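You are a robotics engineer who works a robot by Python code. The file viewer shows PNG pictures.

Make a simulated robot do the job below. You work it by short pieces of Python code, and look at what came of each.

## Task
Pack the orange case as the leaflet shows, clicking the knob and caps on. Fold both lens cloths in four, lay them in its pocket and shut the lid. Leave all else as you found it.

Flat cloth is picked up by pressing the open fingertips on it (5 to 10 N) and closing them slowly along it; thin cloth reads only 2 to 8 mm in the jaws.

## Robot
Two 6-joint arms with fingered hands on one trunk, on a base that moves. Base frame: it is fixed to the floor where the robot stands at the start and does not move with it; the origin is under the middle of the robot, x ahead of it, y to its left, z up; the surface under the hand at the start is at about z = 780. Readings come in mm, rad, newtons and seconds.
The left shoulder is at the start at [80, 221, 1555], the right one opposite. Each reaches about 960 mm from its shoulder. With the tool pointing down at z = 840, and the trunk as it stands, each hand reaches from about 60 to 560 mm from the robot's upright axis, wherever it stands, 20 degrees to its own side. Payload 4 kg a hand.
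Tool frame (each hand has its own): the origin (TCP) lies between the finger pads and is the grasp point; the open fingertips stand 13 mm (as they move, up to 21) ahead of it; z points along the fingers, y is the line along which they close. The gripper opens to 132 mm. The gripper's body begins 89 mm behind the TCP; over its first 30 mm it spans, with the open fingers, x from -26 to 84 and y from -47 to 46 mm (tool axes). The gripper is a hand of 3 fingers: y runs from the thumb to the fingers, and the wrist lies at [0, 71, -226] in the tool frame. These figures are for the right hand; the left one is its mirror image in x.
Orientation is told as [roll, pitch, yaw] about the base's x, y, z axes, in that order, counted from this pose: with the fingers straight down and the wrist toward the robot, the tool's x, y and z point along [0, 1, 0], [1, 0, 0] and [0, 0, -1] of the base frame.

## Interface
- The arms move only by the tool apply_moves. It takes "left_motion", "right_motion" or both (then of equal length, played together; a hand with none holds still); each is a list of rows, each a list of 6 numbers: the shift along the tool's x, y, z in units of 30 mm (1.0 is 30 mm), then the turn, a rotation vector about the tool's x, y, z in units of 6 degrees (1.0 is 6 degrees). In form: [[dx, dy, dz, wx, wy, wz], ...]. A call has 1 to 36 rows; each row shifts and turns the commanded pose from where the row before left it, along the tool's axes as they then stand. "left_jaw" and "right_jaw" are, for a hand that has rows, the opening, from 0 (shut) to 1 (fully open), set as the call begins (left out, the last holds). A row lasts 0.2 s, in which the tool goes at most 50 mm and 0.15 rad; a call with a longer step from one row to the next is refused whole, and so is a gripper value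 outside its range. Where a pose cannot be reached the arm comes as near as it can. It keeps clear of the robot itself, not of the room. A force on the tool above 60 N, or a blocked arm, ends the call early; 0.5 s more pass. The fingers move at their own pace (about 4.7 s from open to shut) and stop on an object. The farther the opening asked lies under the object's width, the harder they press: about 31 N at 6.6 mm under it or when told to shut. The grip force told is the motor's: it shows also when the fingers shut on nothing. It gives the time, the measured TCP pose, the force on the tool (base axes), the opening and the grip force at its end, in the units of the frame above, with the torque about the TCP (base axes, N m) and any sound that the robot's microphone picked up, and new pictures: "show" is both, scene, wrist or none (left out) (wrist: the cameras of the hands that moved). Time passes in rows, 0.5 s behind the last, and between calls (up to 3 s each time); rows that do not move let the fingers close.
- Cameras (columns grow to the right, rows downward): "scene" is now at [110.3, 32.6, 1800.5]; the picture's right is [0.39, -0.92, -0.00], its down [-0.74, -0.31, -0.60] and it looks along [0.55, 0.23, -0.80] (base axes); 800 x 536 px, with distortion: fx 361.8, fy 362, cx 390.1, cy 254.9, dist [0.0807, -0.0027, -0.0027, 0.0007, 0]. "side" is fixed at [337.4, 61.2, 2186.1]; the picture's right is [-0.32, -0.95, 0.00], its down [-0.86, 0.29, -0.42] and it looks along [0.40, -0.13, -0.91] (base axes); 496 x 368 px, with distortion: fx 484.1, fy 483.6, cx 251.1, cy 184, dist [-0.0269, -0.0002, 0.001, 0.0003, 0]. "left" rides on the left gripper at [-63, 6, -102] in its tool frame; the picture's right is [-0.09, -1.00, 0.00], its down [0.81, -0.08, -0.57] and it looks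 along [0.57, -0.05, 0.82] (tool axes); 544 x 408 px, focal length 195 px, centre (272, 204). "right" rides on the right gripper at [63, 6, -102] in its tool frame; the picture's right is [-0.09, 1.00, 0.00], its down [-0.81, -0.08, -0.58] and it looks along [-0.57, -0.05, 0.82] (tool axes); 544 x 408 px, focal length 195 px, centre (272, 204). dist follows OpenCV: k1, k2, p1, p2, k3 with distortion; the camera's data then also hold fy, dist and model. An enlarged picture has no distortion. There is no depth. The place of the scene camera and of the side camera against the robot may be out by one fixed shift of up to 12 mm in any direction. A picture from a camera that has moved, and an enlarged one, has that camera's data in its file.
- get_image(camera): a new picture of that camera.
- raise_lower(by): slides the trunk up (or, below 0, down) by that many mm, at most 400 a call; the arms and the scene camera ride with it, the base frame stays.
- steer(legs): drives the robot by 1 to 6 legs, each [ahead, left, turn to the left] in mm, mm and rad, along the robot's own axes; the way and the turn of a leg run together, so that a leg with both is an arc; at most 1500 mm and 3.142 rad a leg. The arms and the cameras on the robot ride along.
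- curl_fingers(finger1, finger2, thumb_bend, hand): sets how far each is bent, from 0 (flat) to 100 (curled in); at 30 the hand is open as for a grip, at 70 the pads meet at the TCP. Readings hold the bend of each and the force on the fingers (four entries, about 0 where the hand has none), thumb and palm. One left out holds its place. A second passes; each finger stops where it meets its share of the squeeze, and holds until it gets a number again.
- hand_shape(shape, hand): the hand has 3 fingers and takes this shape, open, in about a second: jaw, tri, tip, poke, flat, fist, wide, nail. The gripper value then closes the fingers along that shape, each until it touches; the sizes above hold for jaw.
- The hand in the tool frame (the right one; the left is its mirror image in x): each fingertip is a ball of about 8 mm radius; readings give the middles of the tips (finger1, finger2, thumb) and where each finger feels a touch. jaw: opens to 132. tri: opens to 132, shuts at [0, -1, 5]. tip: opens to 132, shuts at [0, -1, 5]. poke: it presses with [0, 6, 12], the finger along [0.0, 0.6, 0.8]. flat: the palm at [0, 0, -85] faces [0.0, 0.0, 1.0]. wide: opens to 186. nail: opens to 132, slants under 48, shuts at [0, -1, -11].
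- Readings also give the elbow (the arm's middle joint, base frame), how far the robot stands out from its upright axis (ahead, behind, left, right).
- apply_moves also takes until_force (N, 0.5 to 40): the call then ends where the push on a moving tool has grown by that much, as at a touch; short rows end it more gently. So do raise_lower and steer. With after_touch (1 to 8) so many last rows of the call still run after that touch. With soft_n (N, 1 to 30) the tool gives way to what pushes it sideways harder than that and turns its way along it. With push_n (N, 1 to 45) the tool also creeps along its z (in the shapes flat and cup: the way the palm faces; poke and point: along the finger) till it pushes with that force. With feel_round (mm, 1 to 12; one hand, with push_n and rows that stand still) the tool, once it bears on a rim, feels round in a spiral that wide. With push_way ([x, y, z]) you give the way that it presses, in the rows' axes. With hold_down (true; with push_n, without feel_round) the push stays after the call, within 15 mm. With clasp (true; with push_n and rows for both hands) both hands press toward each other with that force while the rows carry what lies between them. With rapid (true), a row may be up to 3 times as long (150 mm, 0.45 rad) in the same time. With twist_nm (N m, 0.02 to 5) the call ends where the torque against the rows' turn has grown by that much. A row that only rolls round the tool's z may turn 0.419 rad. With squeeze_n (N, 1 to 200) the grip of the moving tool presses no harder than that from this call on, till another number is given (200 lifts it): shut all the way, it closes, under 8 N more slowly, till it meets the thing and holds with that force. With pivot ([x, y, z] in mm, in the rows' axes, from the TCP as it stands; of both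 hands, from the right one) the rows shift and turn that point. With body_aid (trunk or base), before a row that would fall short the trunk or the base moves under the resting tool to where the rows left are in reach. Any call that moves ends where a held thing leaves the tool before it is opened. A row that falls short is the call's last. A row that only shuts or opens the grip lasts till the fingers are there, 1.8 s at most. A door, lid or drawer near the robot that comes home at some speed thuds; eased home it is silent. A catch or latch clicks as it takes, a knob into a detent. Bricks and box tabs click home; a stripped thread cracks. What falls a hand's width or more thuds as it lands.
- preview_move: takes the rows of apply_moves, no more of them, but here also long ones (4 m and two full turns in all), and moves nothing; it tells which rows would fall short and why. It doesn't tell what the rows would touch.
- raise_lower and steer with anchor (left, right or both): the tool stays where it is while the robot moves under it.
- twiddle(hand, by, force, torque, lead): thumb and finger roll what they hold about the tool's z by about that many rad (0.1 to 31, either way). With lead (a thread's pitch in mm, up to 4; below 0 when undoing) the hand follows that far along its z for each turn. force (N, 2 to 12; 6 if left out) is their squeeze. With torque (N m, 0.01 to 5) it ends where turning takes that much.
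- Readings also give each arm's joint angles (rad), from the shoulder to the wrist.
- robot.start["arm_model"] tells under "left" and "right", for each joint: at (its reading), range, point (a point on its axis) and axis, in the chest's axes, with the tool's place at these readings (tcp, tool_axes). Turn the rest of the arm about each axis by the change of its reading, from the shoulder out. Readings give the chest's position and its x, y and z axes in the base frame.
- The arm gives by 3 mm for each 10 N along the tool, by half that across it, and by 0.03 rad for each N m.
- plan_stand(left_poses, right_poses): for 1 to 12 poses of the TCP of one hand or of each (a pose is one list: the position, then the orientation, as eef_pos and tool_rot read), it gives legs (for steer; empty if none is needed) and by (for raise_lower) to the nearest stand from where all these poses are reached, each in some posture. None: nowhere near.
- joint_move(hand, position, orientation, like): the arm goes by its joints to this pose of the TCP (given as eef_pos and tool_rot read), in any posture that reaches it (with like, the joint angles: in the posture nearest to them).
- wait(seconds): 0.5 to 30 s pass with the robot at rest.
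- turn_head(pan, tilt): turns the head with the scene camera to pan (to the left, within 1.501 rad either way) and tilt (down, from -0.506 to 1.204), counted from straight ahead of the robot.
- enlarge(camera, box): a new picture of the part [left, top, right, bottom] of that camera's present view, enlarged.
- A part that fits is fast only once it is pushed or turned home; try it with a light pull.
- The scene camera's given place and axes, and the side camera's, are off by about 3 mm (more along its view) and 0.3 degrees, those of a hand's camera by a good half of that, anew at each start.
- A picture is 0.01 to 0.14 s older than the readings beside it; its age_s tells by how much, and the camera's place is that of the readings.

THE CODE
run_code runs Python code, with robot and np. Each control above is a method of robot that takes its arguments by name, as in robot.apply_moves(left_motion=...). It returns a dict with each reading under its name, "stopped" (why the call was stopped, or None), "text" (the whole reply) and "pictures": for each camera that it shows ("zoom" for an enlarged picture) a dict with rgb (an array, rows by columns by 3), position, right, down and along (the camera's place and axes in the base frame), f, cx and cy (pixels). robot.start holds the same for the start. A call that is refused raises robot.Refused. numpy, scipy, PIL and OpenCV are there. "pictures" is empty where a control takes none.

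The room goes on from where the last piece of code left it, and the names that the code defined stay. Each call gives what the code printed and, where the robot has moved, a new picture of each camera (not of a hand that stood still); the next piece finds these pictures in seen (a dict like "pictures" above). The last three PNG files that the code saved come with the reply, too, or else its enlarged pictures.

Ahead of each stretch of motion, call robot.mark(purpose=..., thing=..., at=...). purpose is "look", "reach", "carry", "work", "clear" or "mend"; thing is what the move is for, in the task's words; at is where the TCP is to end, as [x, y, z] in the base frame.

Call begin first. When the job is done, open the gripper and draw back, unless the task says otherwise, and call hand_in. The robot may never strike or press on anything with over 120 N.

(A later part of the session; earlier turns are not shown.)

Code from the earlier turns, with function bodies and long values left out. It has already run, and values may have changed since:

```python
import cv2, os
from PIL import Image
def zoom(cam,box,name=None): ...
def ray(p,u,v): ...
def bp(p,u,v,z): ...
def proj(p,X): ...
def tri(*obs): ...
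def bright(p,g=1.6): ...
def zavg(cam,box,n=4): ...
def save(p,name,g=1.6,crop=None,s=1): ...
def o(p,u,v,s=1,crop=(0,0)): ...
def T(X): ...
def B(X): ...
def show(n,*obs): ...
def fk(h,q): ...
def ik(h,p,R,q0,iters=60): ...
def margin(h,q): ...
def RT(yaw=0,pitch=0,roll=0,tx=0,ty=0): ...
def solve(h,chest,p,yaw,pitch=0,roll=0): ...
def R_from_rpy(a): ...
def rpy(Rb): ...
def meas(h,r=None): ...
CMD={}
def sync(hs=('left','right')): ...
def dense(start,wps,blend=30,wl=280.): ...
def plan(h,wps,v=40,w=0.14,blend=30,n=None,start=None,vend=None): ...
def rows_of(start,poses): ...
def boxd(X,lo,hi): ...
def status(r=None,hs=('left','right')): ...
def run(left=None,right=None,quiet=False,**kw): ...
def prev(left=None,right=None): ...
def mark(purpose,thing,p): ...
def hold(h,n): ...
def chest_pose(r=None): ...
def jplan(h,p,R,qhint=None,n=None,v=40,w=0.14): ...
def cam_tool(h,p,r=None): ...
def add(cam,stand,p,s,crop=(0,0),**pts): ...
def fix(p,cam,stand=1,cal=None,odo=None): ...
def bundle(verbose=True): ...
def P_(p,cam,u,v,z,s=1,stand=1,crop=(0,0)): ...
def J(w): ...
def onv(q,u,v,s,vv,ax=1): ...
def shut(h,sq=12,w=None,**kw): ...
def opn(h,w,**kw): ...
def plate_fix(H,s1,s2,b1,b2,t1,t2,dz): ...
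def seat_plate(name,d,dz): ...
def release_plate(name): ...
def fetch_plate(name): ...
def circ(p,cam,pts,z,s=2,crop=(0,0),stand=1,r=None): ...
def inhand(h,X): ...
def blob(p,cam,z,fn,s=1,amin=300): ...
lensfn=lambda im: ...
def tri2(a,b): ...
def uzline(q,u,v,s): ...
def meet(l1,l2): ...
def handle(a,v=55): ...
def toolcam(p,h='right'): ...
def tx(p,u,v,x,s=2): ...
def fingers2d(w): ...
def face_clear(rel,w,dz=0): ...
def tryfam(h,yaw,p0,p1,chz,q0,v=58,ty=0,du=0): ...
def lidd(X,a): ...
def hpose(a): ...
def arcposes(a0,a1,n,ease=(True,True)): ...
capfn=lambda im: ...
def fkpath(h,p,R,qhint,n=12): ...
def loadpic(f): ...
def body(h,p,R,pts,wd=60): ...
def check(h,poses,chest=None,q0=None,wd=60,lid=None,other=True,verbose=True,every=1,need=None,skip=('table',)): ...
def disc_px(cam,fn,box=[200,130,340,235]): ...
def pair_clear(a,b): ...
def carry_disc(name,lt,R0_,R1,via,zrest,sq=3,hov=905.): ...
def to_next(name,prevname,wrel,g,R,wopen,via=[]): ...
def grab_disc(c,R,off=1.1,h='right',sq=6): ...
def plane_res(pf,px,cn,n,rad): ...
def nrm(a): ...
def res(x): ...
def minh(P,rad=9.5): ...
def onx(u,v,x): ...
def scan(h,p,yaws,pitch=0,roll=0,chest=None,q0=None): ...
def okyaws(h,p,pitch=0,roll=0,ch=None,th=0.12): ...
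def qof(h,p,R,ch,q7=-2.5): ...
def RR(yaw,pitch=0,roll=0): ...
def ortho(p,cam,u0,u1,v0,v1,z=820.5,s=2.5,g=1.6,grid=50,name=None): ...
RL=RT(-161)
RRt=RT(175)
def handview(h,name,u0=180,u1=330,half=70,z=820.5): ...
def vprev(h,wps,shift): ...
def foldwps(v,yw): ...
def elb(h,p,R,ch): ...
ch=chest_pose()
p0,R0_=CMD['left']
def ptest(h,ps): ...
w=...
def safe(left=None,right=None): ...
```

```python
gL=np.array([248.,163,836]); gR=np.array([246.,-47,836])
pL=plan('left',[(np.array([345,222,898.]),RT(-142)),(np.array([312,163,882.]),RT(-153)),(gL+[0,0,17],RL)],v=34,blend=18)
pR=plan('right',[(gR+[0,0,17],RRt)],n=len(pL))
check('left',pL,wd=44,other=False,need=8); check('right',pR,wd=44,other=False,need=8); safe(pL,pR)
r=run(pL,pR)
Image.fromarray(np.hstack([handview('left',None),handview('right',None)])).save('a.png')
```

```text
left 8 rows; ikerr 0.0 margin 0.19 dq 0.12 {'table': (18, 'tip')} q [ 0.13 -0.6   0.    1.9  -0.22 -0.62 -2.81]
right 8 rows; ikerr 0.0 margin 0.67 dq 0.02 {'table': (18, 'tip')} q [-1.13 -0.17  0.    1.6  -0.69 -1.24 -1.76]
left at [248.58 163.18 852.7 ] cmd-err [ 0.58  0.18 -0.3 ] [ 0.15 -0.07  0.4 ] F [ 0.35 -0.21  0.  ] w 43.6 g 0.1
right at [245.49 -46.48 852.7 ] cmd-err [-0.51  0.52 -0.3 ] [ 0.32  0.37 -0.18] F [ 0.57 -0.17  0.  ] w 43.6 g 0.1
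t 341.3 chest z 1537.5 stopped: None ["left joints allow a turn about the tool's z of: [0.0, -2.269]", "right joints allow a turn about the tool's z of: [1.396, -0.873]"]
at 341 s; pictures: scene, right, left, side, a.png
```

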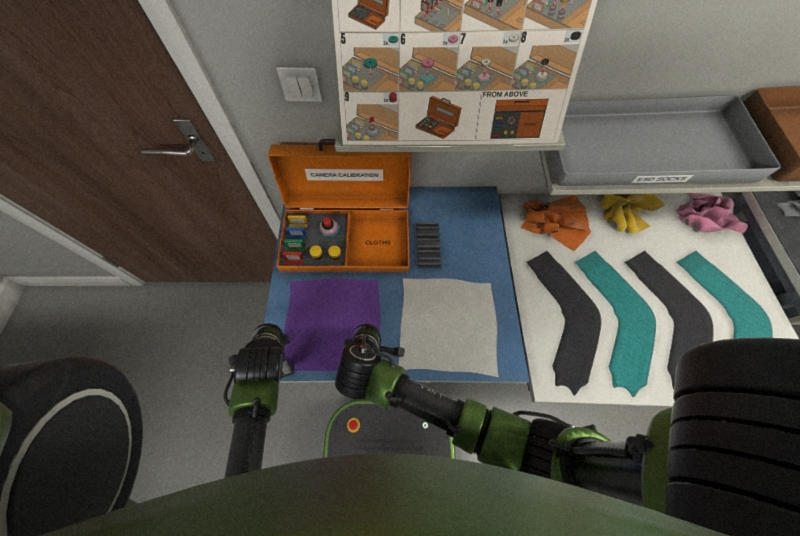

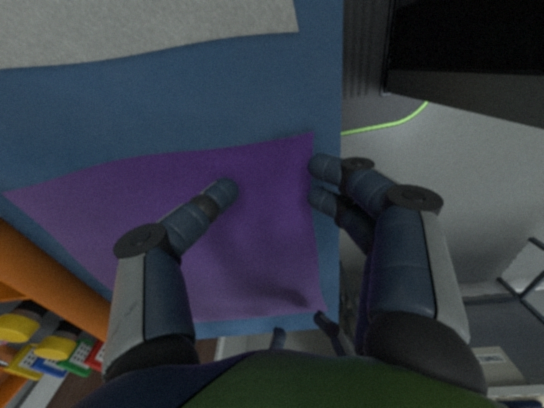

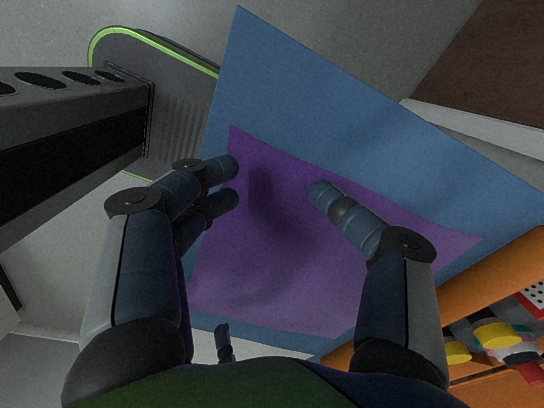

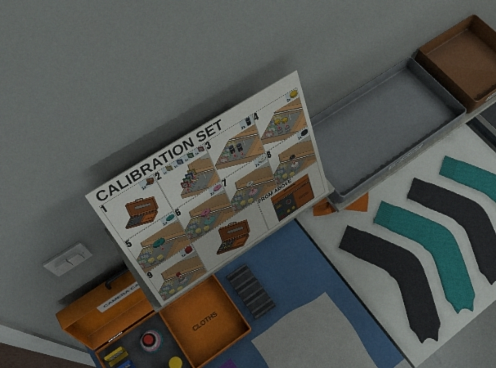

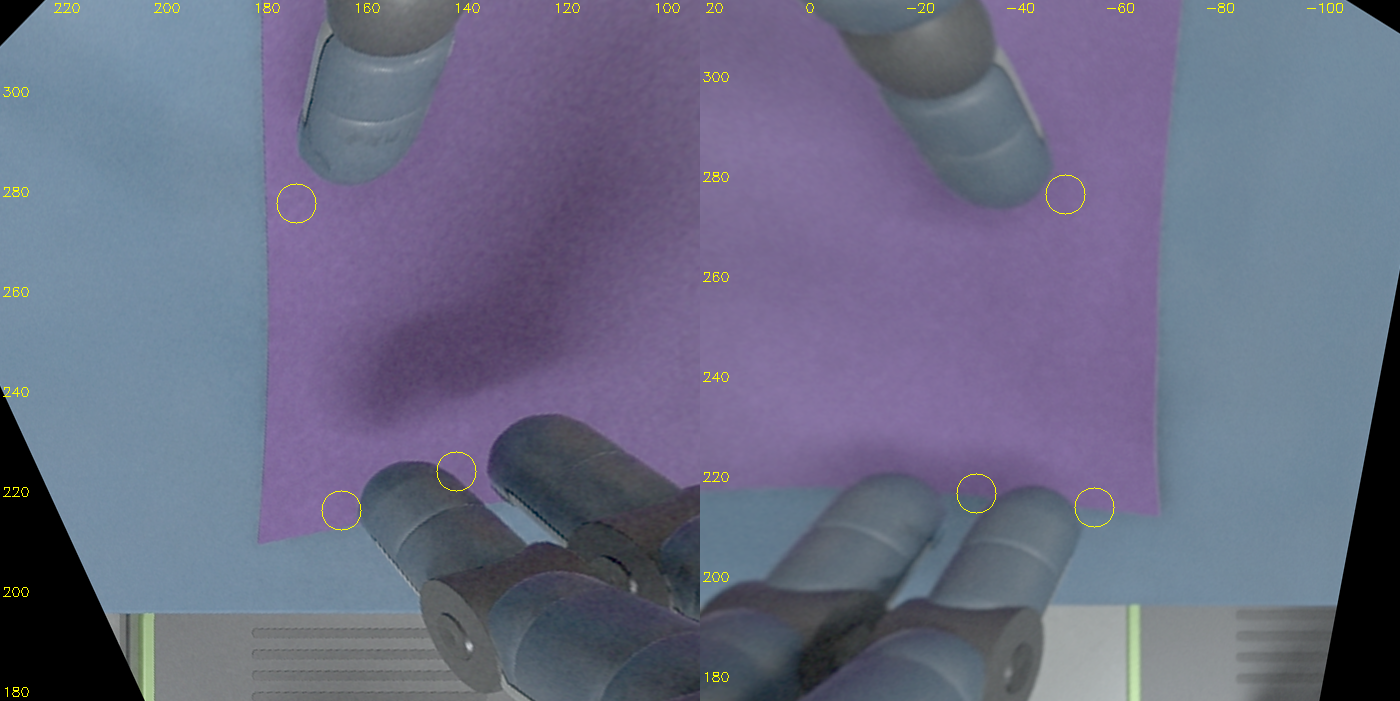

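```python
gL=np.array([251.,161.5,840]); gR=np.array([252.5,-47,840])
pL=plan('left',[(gL,RL)],v=6,blend=0); pR=plan('right',[(gR,RRt)],v=6,blend=0,n=len(pL)); safe(pL,pR)
run(pL,pR,quiet=True)
mark('work','purple lens cloth',[252,-47,836])
r=run(hold('left',4),hold('right',4),push_n=6); print(r.get('left_touch'),r.get('right_touch'),r['left_finger forces'],r['right_finger forces'])
def both(name,box=[170,110,380,267]):
    a=[bright(zavg(h,box,2),2.2) for h in ('left','right')]; Image.fromarray(cv2.resize(np.hstack(a),None,fx=1.4,fy=1.4,interpolation=cv2.INTER_CUBIC)).save(name)
both('a.png')
```

```text
left at [251.06 161.69 835.1 ] cmd-err [ 0.06  0.19 -4.9 ] [ 0.2  -0.05  0.29] F [-0.38  1.16  6.2 ] w 44.0 g 0.0
right at [251.99 -45.74 834.5 ] cmd-err [-0.51  1.26 -5.5 ] [ 0.41  0.08 -0.29] F [ 0.1  -2.43  8.7 ] w 44.4 g 0.1
t 344.0 chest z 1537.8 stopped: None ["left joints allow a turn about the tool's z of: [0.0, -2.443]", "right joints allow a turn about the tool's z of: [1.745, -0.873]"]
None None [0.0, 0.1, 0.1, 0.0, 0.0, 0.1] [0.0, 0.1, 0.0, 0.0, 0.0, 0.0]
at 344 s; pictures: scene, right, left, side, a.png
```

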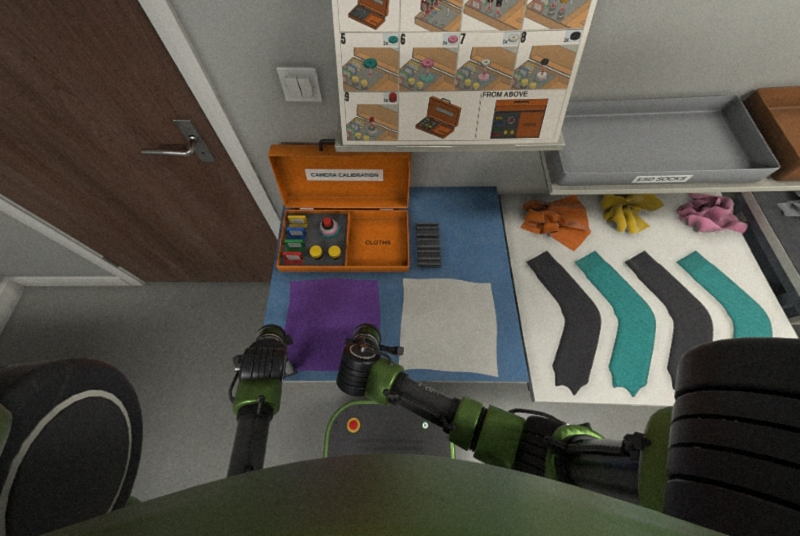

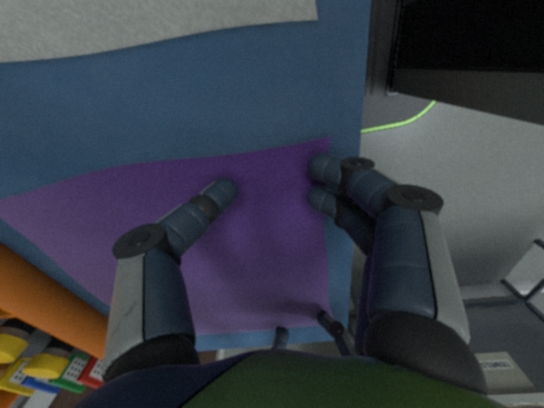

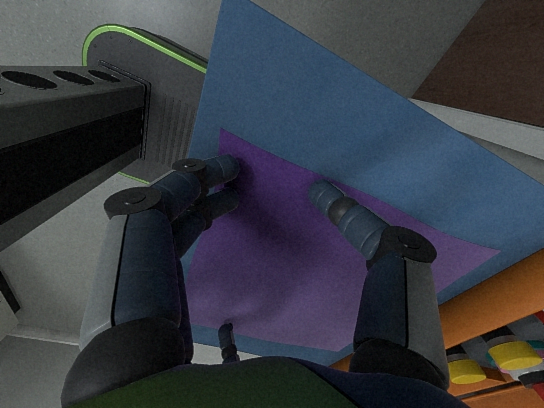

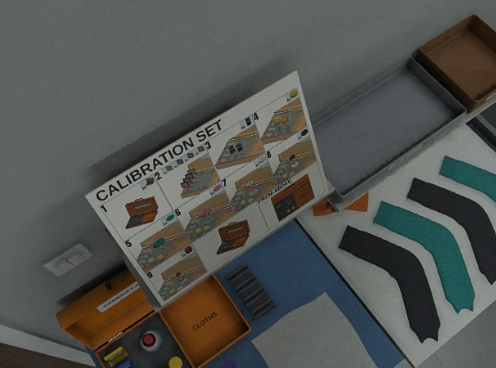

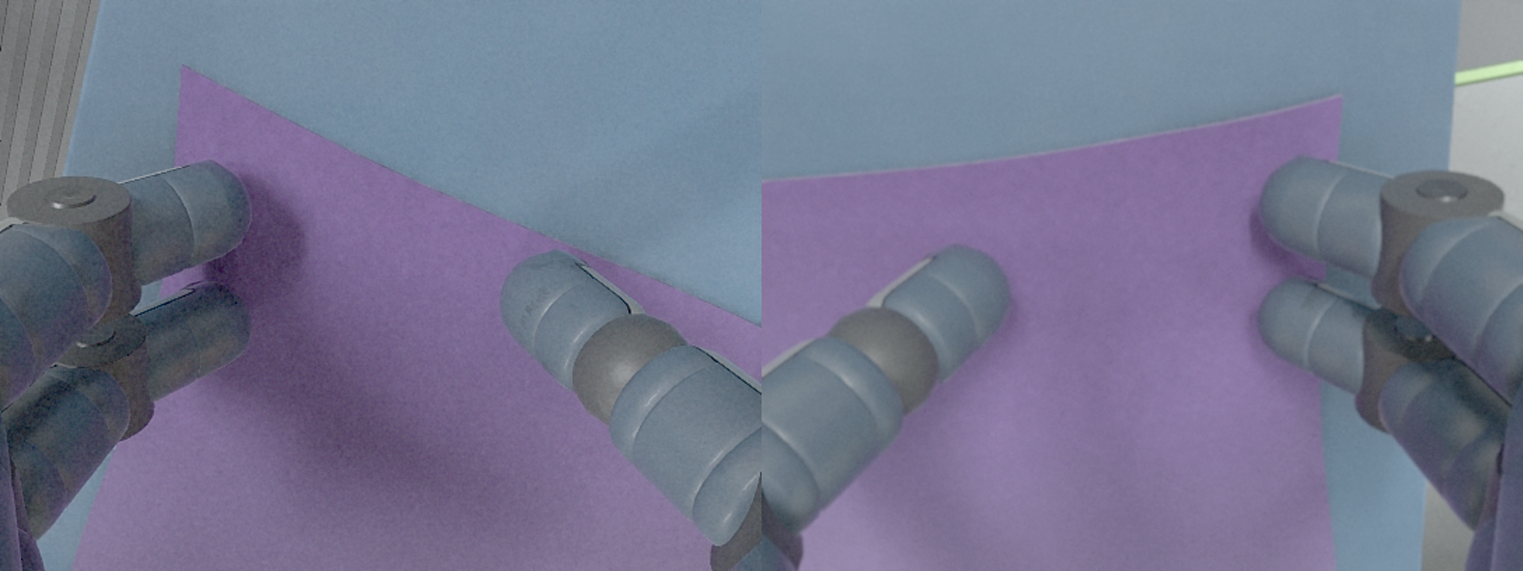

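```python
r=run(hold('left',12),hold('right',12),push_n=6.5,left_jaw=0.0,right_jaw=0.0,squeeze_n=14); print(r.get('left_touch'),r.get('right_touch'),r['left_finger forces'],r['right_finger forces'],r['left_fingertips'],r['right_fingertips'])
both('a.png')
```

```text
left at [251.72 161.81 835.6 ] cmd-err [0.66 0.11 0.5 ] [ 0.04 -0.11  0.11] F [ 0.68 -1.88  5.3 ] w 0.0 g 13.8
right at [252.07 -45.45 832.6 ] cmd-err [ 0.09  0.29 -1.9 ] [0.12 0.05 0.11] F [-1.4   0.22  6.3 ] w 4.0 g 14.4
t 349.5 chest z 1537.5 stopped: None ["left joints allow a turn about the tool's z of: [0.0, -2.443]", "right joints allow a turn about the tool's z of: [1.745, -0.873]"]
None None [0.1, 0.0, 0.0, 0.0, 0.0, 0.0] [0.0, 0.0, 0.0, 0.1, 0.0, 0.1] [[-11.7, 6.2, 6.5], [11.7, 7.9, 3.8], [0.1, -5.4, 4.0]] [[12.3, -1.2, 2.9], [-11.8, -2.1, 2.5], [-0.9, -13.3, 1.9]]
at 350 s; pictures: scene, right, left, side, a.png
```

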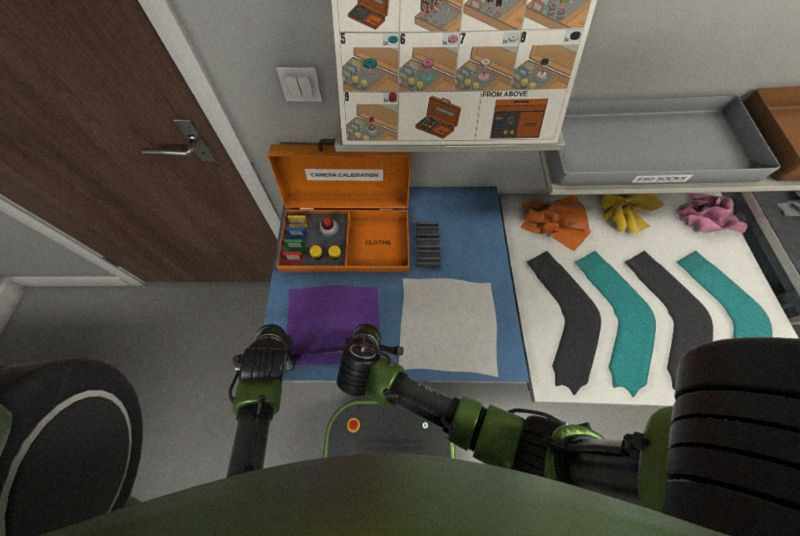

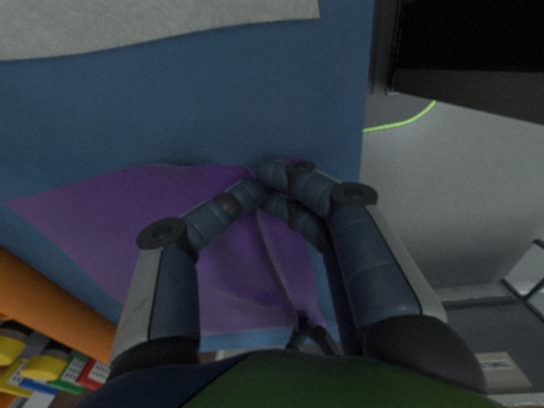

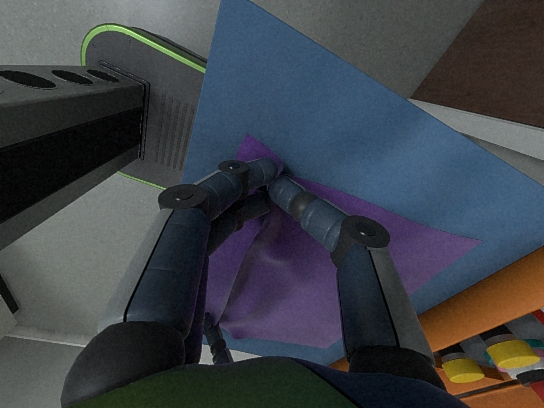

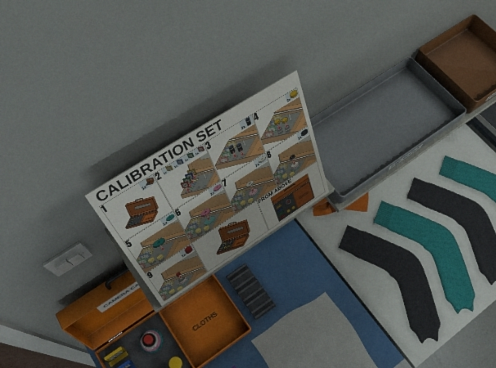

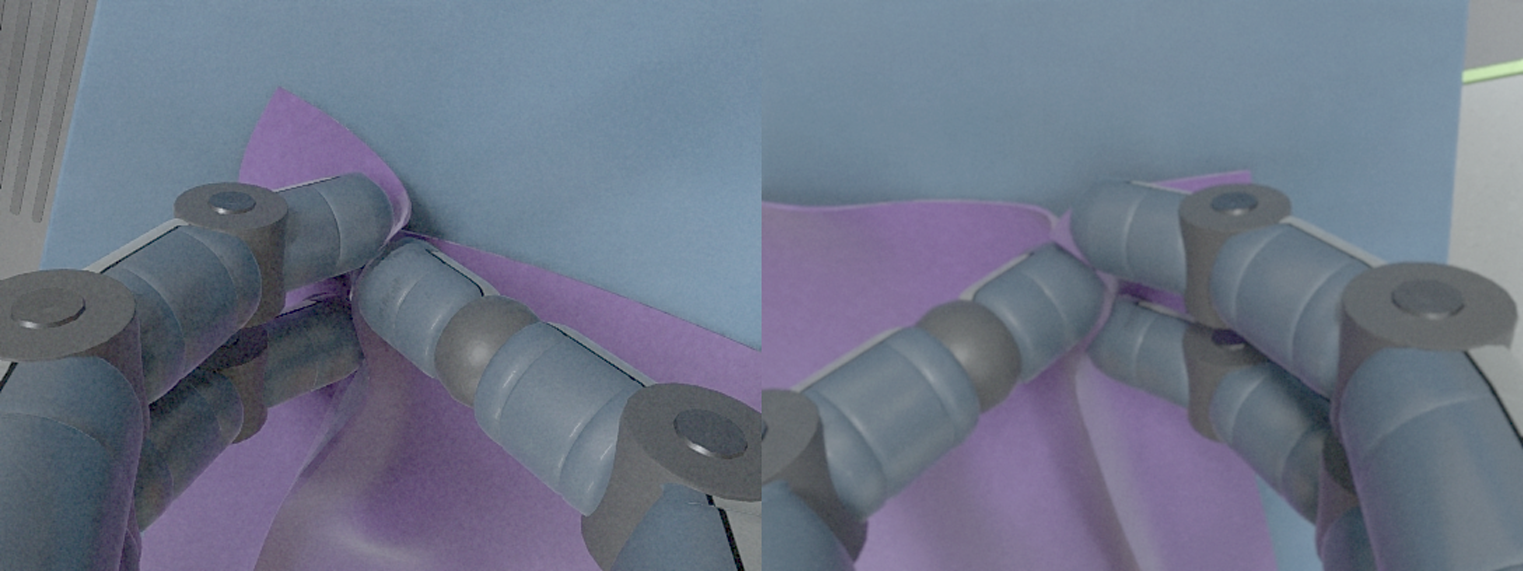

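```python
S1=zavg('scene',[245,255,425,390],4); ortho(S1,'scene',190,500,-110,230,s=2.5,name='b.png')
mark('work','purple lens cloth',[410,-47,845])
gL=CMD['left'][0]; gR=CMD['right'][0]
pL=plan('left',[(np.array([250,162.5,860.]),RL),(np.array([250,163,890.]),RL)],v=12,blend=0); pR=plan('right',[(np.array([256,-46,860.]),RRt),(np.array([256,-47,890.]),RRt)],v=12,blend=0,n=len(pL)); safe(pL,pR)
r=run(pL,pR)
both('a.png',[140,80,410,282])
S1=zavg('scene',[245,255,425,390],4); ortho(S1,'scene',190,500,-110,230,s=2.5,name='c.png')
```

```text
left at [249.82 162.8  886.7 ] cmd-err [-0.18 -0.2  -3.3 ] [-0.23 -0.2  -0.12] F [ 0.8  -2.86 -1.4 ] w 0.0 g 13.8
right at [256.1  -46.99 887.7 ] cmd-err [ 0.1   0.01 -2.3 ] [-0.5   0.16  0.39] F [-0.43  1.7  -0.4 ] w 4.0 g 14.2
t 351.3 chest z 1537.5 stopped: None ["left joints allow a turn about the tool's z of: [0.0, -1.92]", "right joints allow a turn about the tool's z of: [1.222, -0.873]"]
at 352 s; pictures: scene, right, left, side, b.png, a.png, c.png
```

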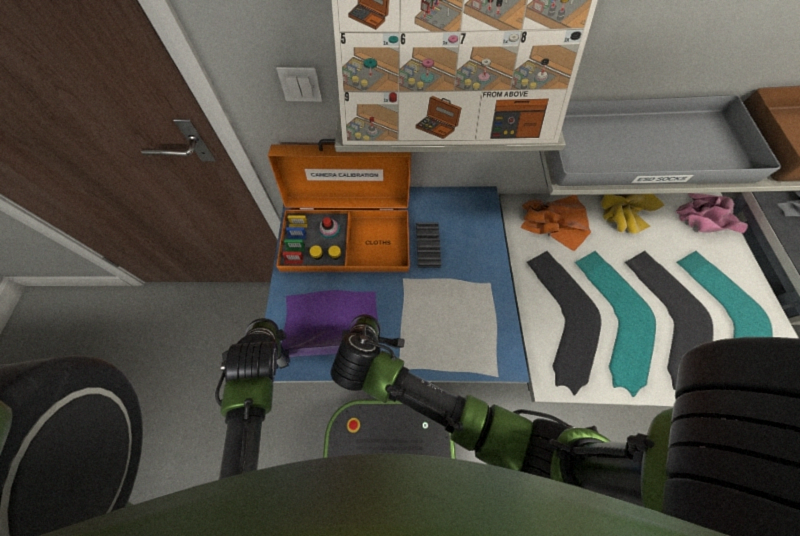

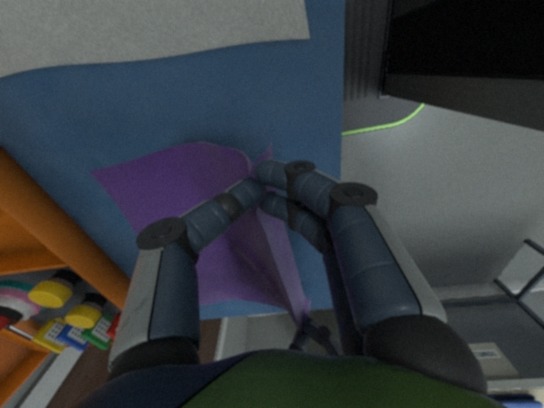

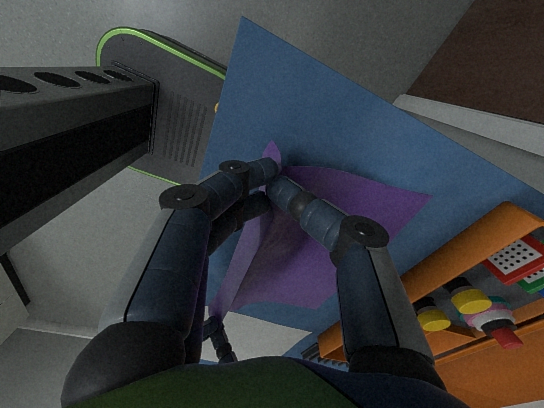

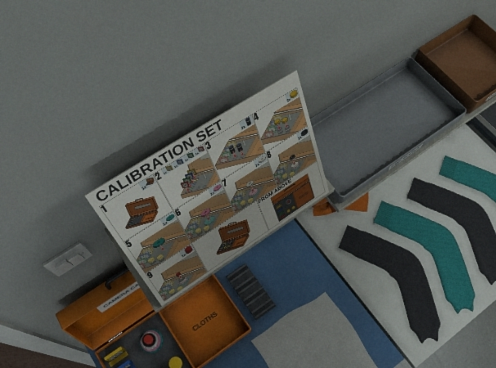

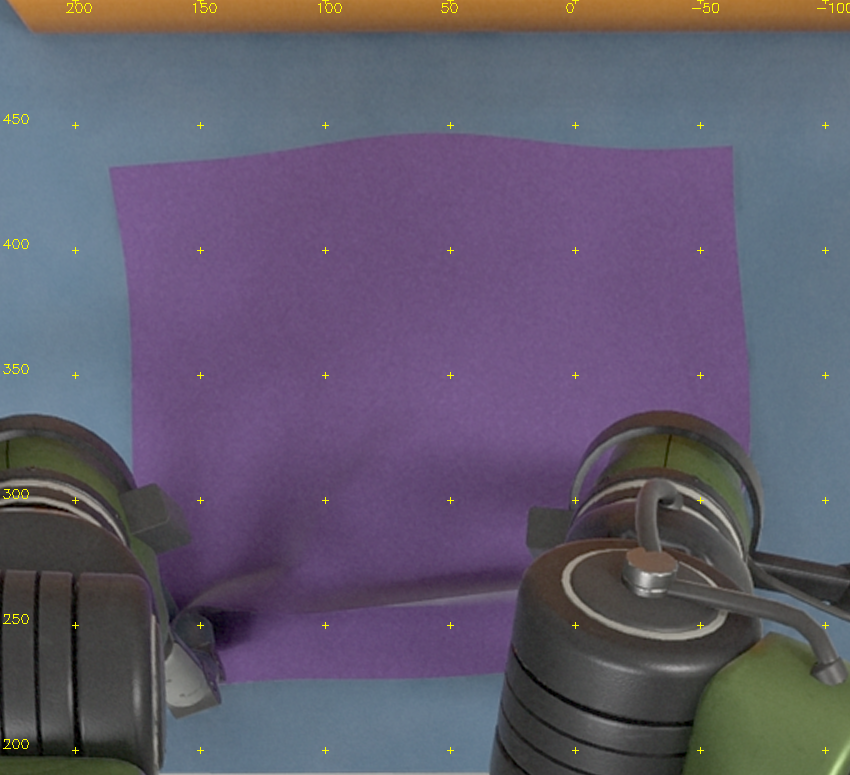

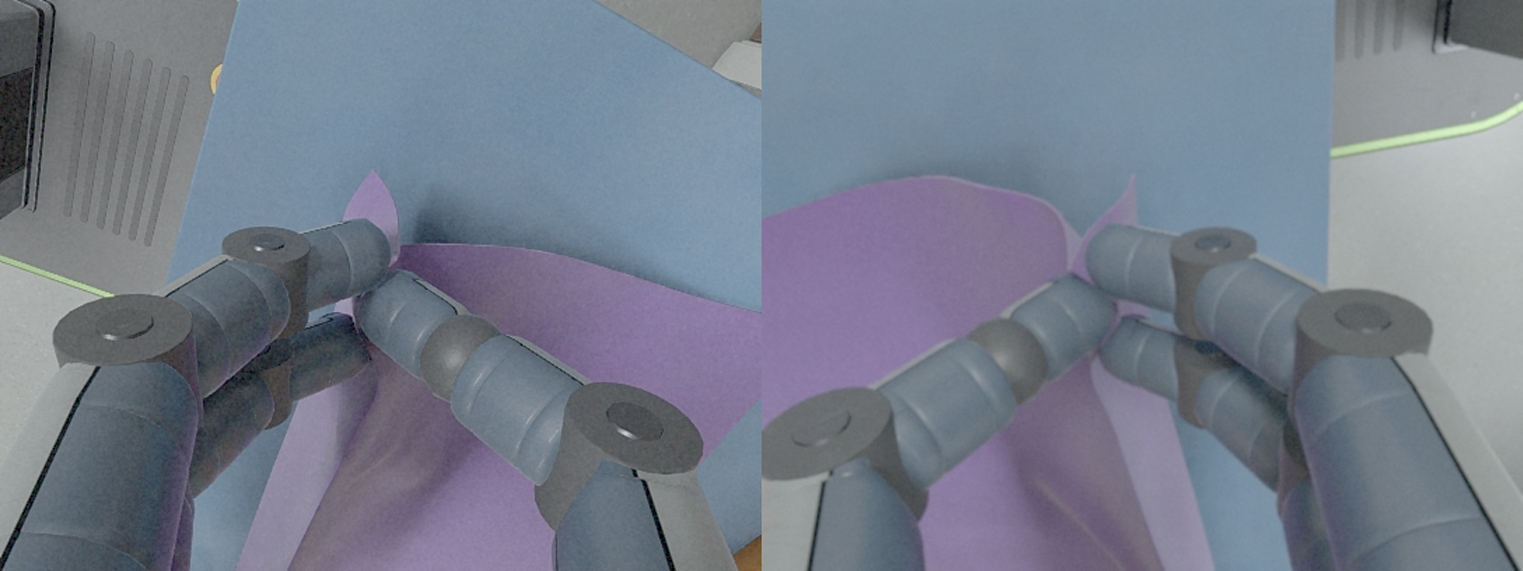

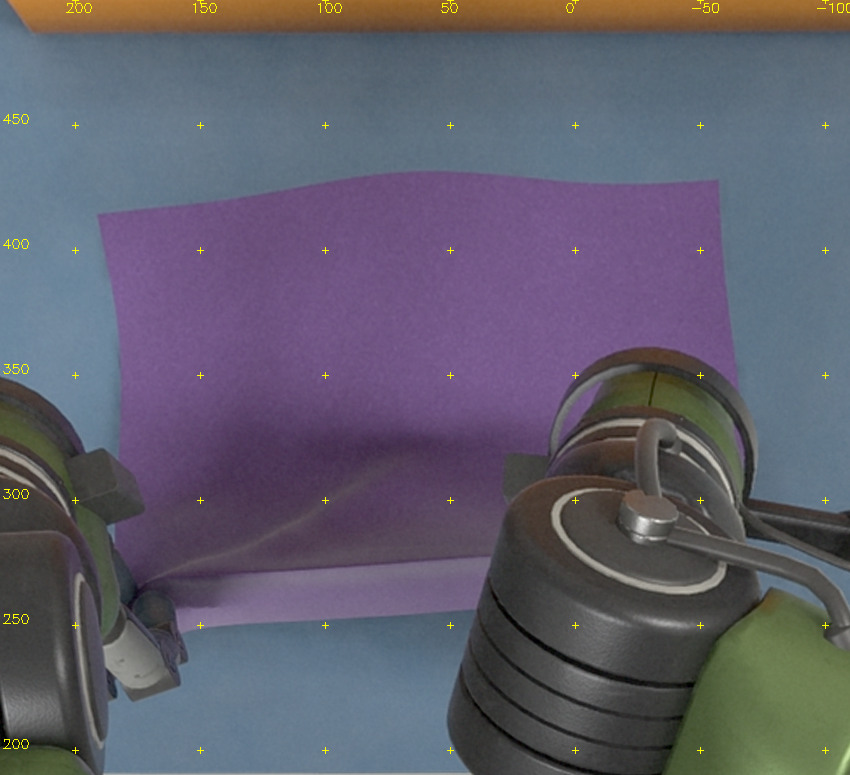

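```python
def tcp_for(cl,R,off=(0,0,5)): return np.array(cl,float)-R@np.array(off,float)
def arc(h,pts,yaws,off=(0,0,5),**k):
    return plan(h,[(tcp_for((u,v,z),RT(yw,pt),off),RT(yw,pt)) for (u,v,z,pt),yw in zip(pts,yaws)],**k)
pL=arc('left',[(290,165,897,-8),(338,168,884,-18),(372,170,843,-30)],[-160,-160,-160],v=14,blend=25)
pR=arc('right',[(302,-42,897,-8),(351,-39,884,-18),(385,-37,843,-30)],[177,179,180],off=(0,-7,3),v=14,blend=25,n=len(pL))
pL=arc('left',[(290,165,897,-8),(338,168,884,-18),(372,170,843,-30)],[-160,-160,-160],v=14,blend=25,n=len(pR))
check('left',pL,wd=20,other=False,need=8); check('right',pR,wd=20,other=False,need=8); pair_clear(pL,pR); safe(pL,pR)
r=run(pL,pR)
both('a.png',[140,80,410,282])
S1=zavg('scene',[245,255,425,390],4); ortho(S1,'scene',190,500,-110,230,s=2.5,name='c.png')
```

```text
left 13 rows; ikerr 0.0 margin 0.13 dq 0.1 {'table': (5, 'tip')} q [ 0.06  0.05  0.    1.37 -0.22 -1.27 -2.87]
right 13 rows; ikerr 0.0 margin 0.52 dq 0.11 {'table': (6, 'tip'), 'case': (33, 'finger')} q [-0.63  0.33  0.    1.01 -0.11 -1.2  -2.48]
arms clear by 71
left at [374.78 169.88 844.5 ] cmd-err [ 0.28 -0.12 -2.83] [-0.48  0.1  -0.26] F [-2.38  0.09  0.9 ] w 0.0 g 13.8
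right at [380.49 -36.29 845.8 ] cmd-err [ 0.05  0.71 -3.3 ] [-0.25  0.02 -0.05] F [-0.24  0.59 -0.8 ] w 4.0 g 13.6
t 358.8 chest z 1537.5 stopped: None ["left joints allow a turn about the tool's z of: [0.0, -2.094]", "right joints allow a turn about the tool's z of: [0.873, -0.349]"]
at 359 s; pictures: scene, right, left, side, a.png, c.png
```

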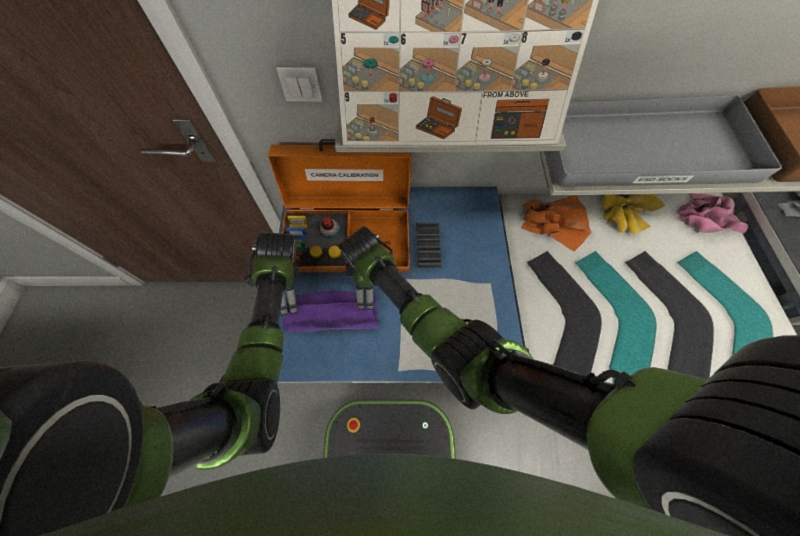

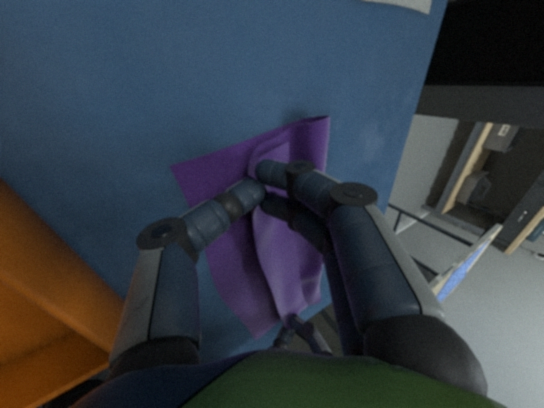

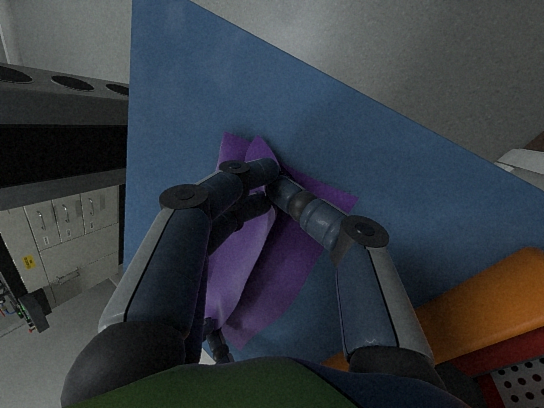

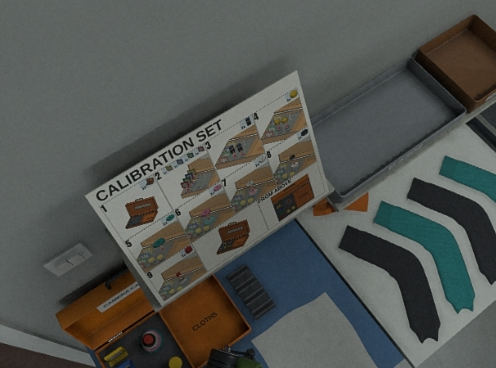

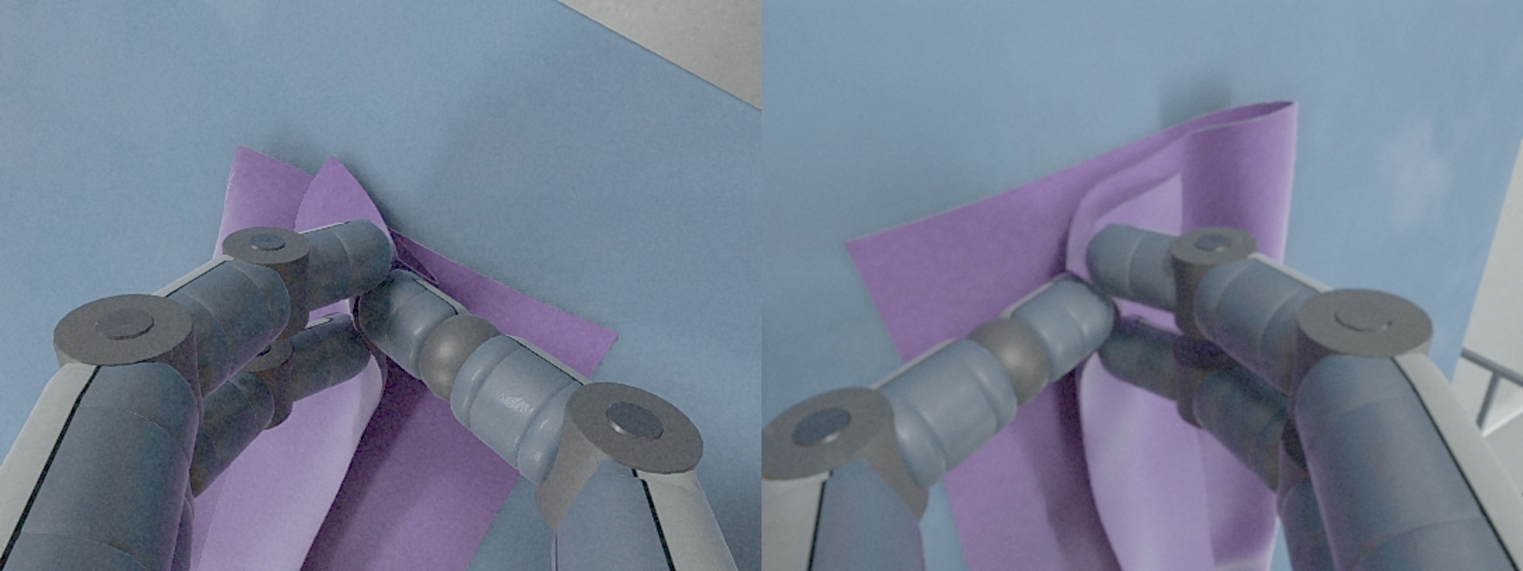

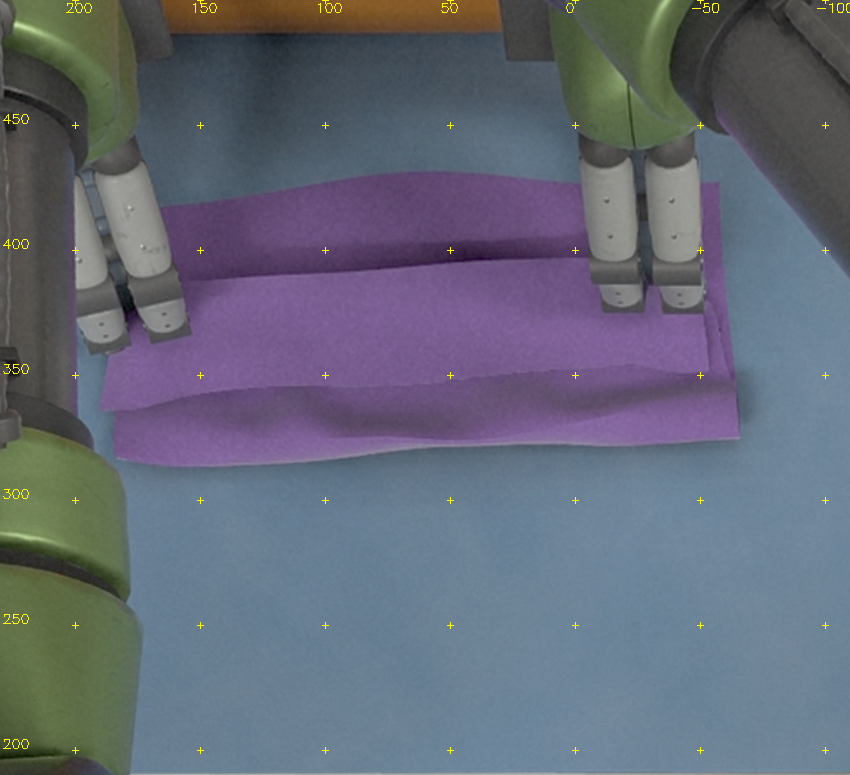

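```python
mark('clear','purple lens cloth',[400,-37,900])
pl,Rl=CMD['left']; pr,Rr=CMD['right']
r=run([(pl+[0,0,d],Rl) for d in (1,2,3,4,5)],[(pr+[0,0,d],Rr) for d in (1,2,3,4,5)],left_jaw=J(26),right_jaw=J(26),quiet=True)
pL=plan('left',[(pl+[14,0,50],RT(-158,-22))],v=12); pR=plan('right',[(pr+[14,0,50],RT(178,-22))],v=12,n=len(pL)); safe(pL,pR)
r=run(pL,pR)
both('a.png',[140,60,410,262])
S1=zavg('scene',[245,255,425,390],4); ortho(S1,'scene',190,500,-110,230,s=2.5,name='c.png')
```

```text
left at [387.92 169.44 894.5 ] cmd-err [-0.58 -0.56 -2.83] [-0.38  0.17 -0.55] F [-2.8   0.43  0.1 ] w 27.2 g 0.1
right at [394.81 -35.94 895.6 ] cmd-err [ 0.37  1.06 -3.5 ] [-0.36  0.2   0.22] F [ 0.04  0.82 -1.3 ] w 27.2 g 0.1
t 362.7 chest z 1537.5 stopped: None ["left joints allow a turn about the tool's z of: [0.0, -1.396]", "right joints allow a turn about the tool's z of: [1.745, -0.524]"]
at 363 s; pictures: scene, right, left, side, a.png, c.png
```

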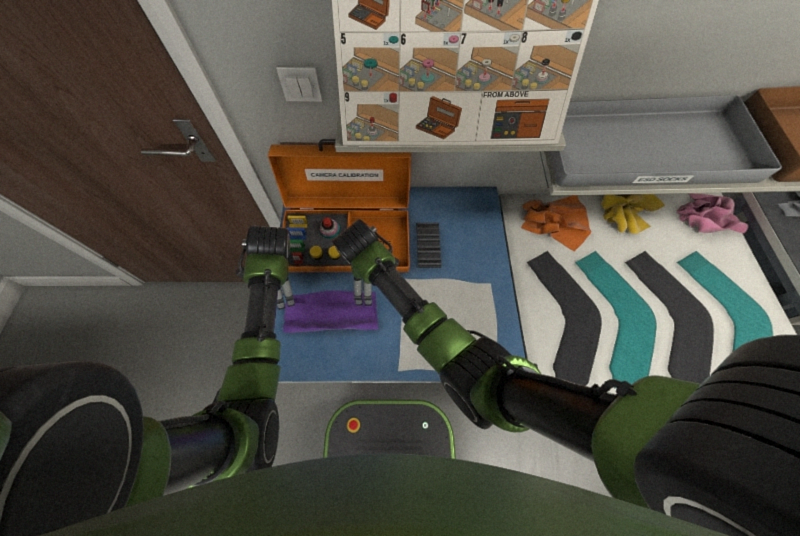

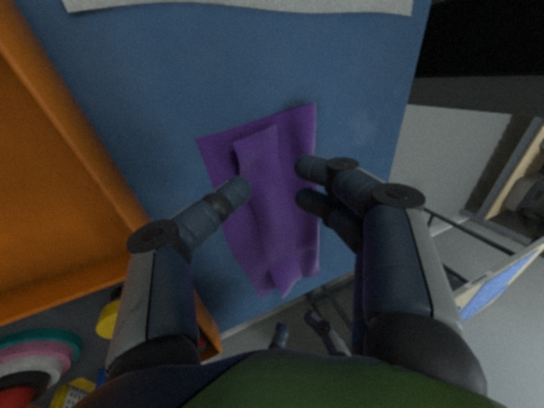

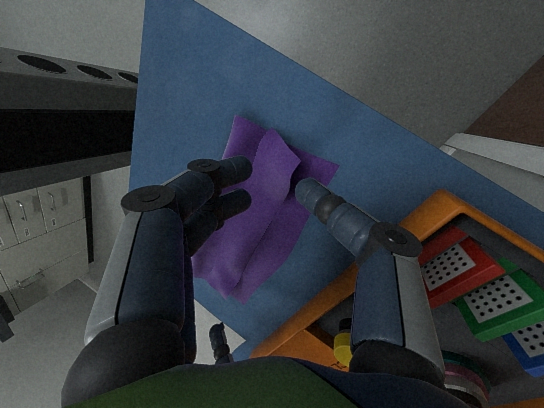

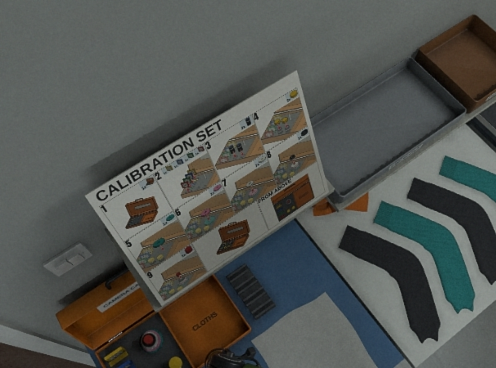

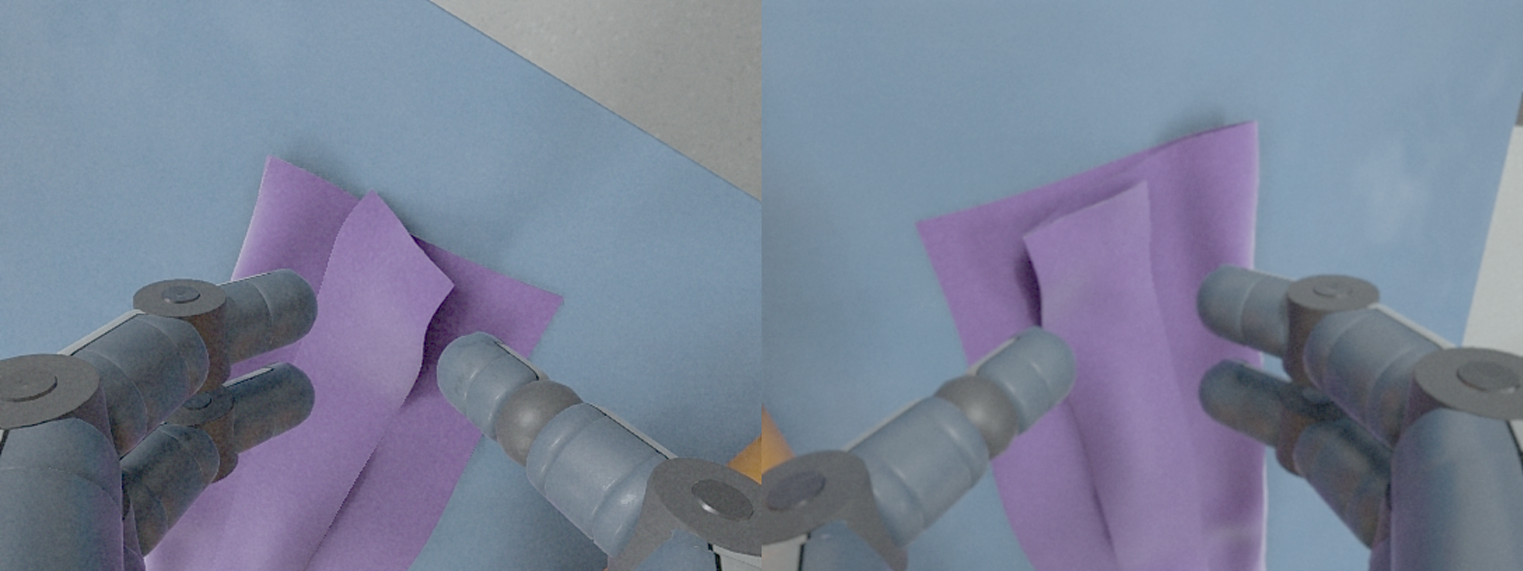

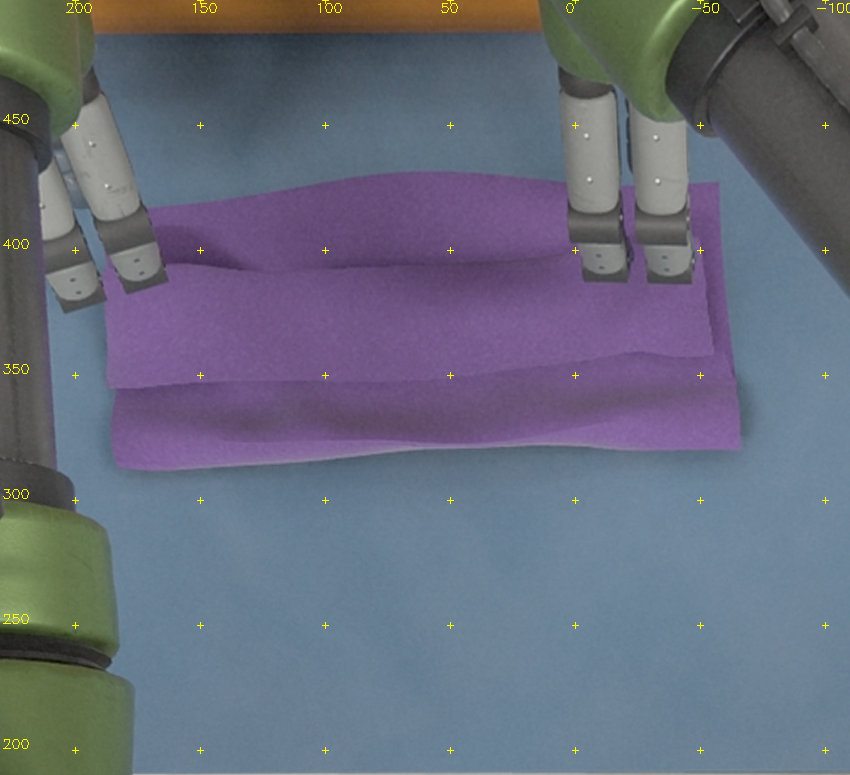

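```python
A_=zavg('right',[190,90,330,195],6); save(A_,'a.png',2.6,s=2)
B_=zavg('left',[215,105,350,206],8); save(B_,'b.png',2.8,s=2)
S1=zavg('scene',[275,280,390,357],6); save(S1,'c.png',2.2,s=1.5)
```

```text
at 363 s; pictures: a.png, b.png, c.png
```

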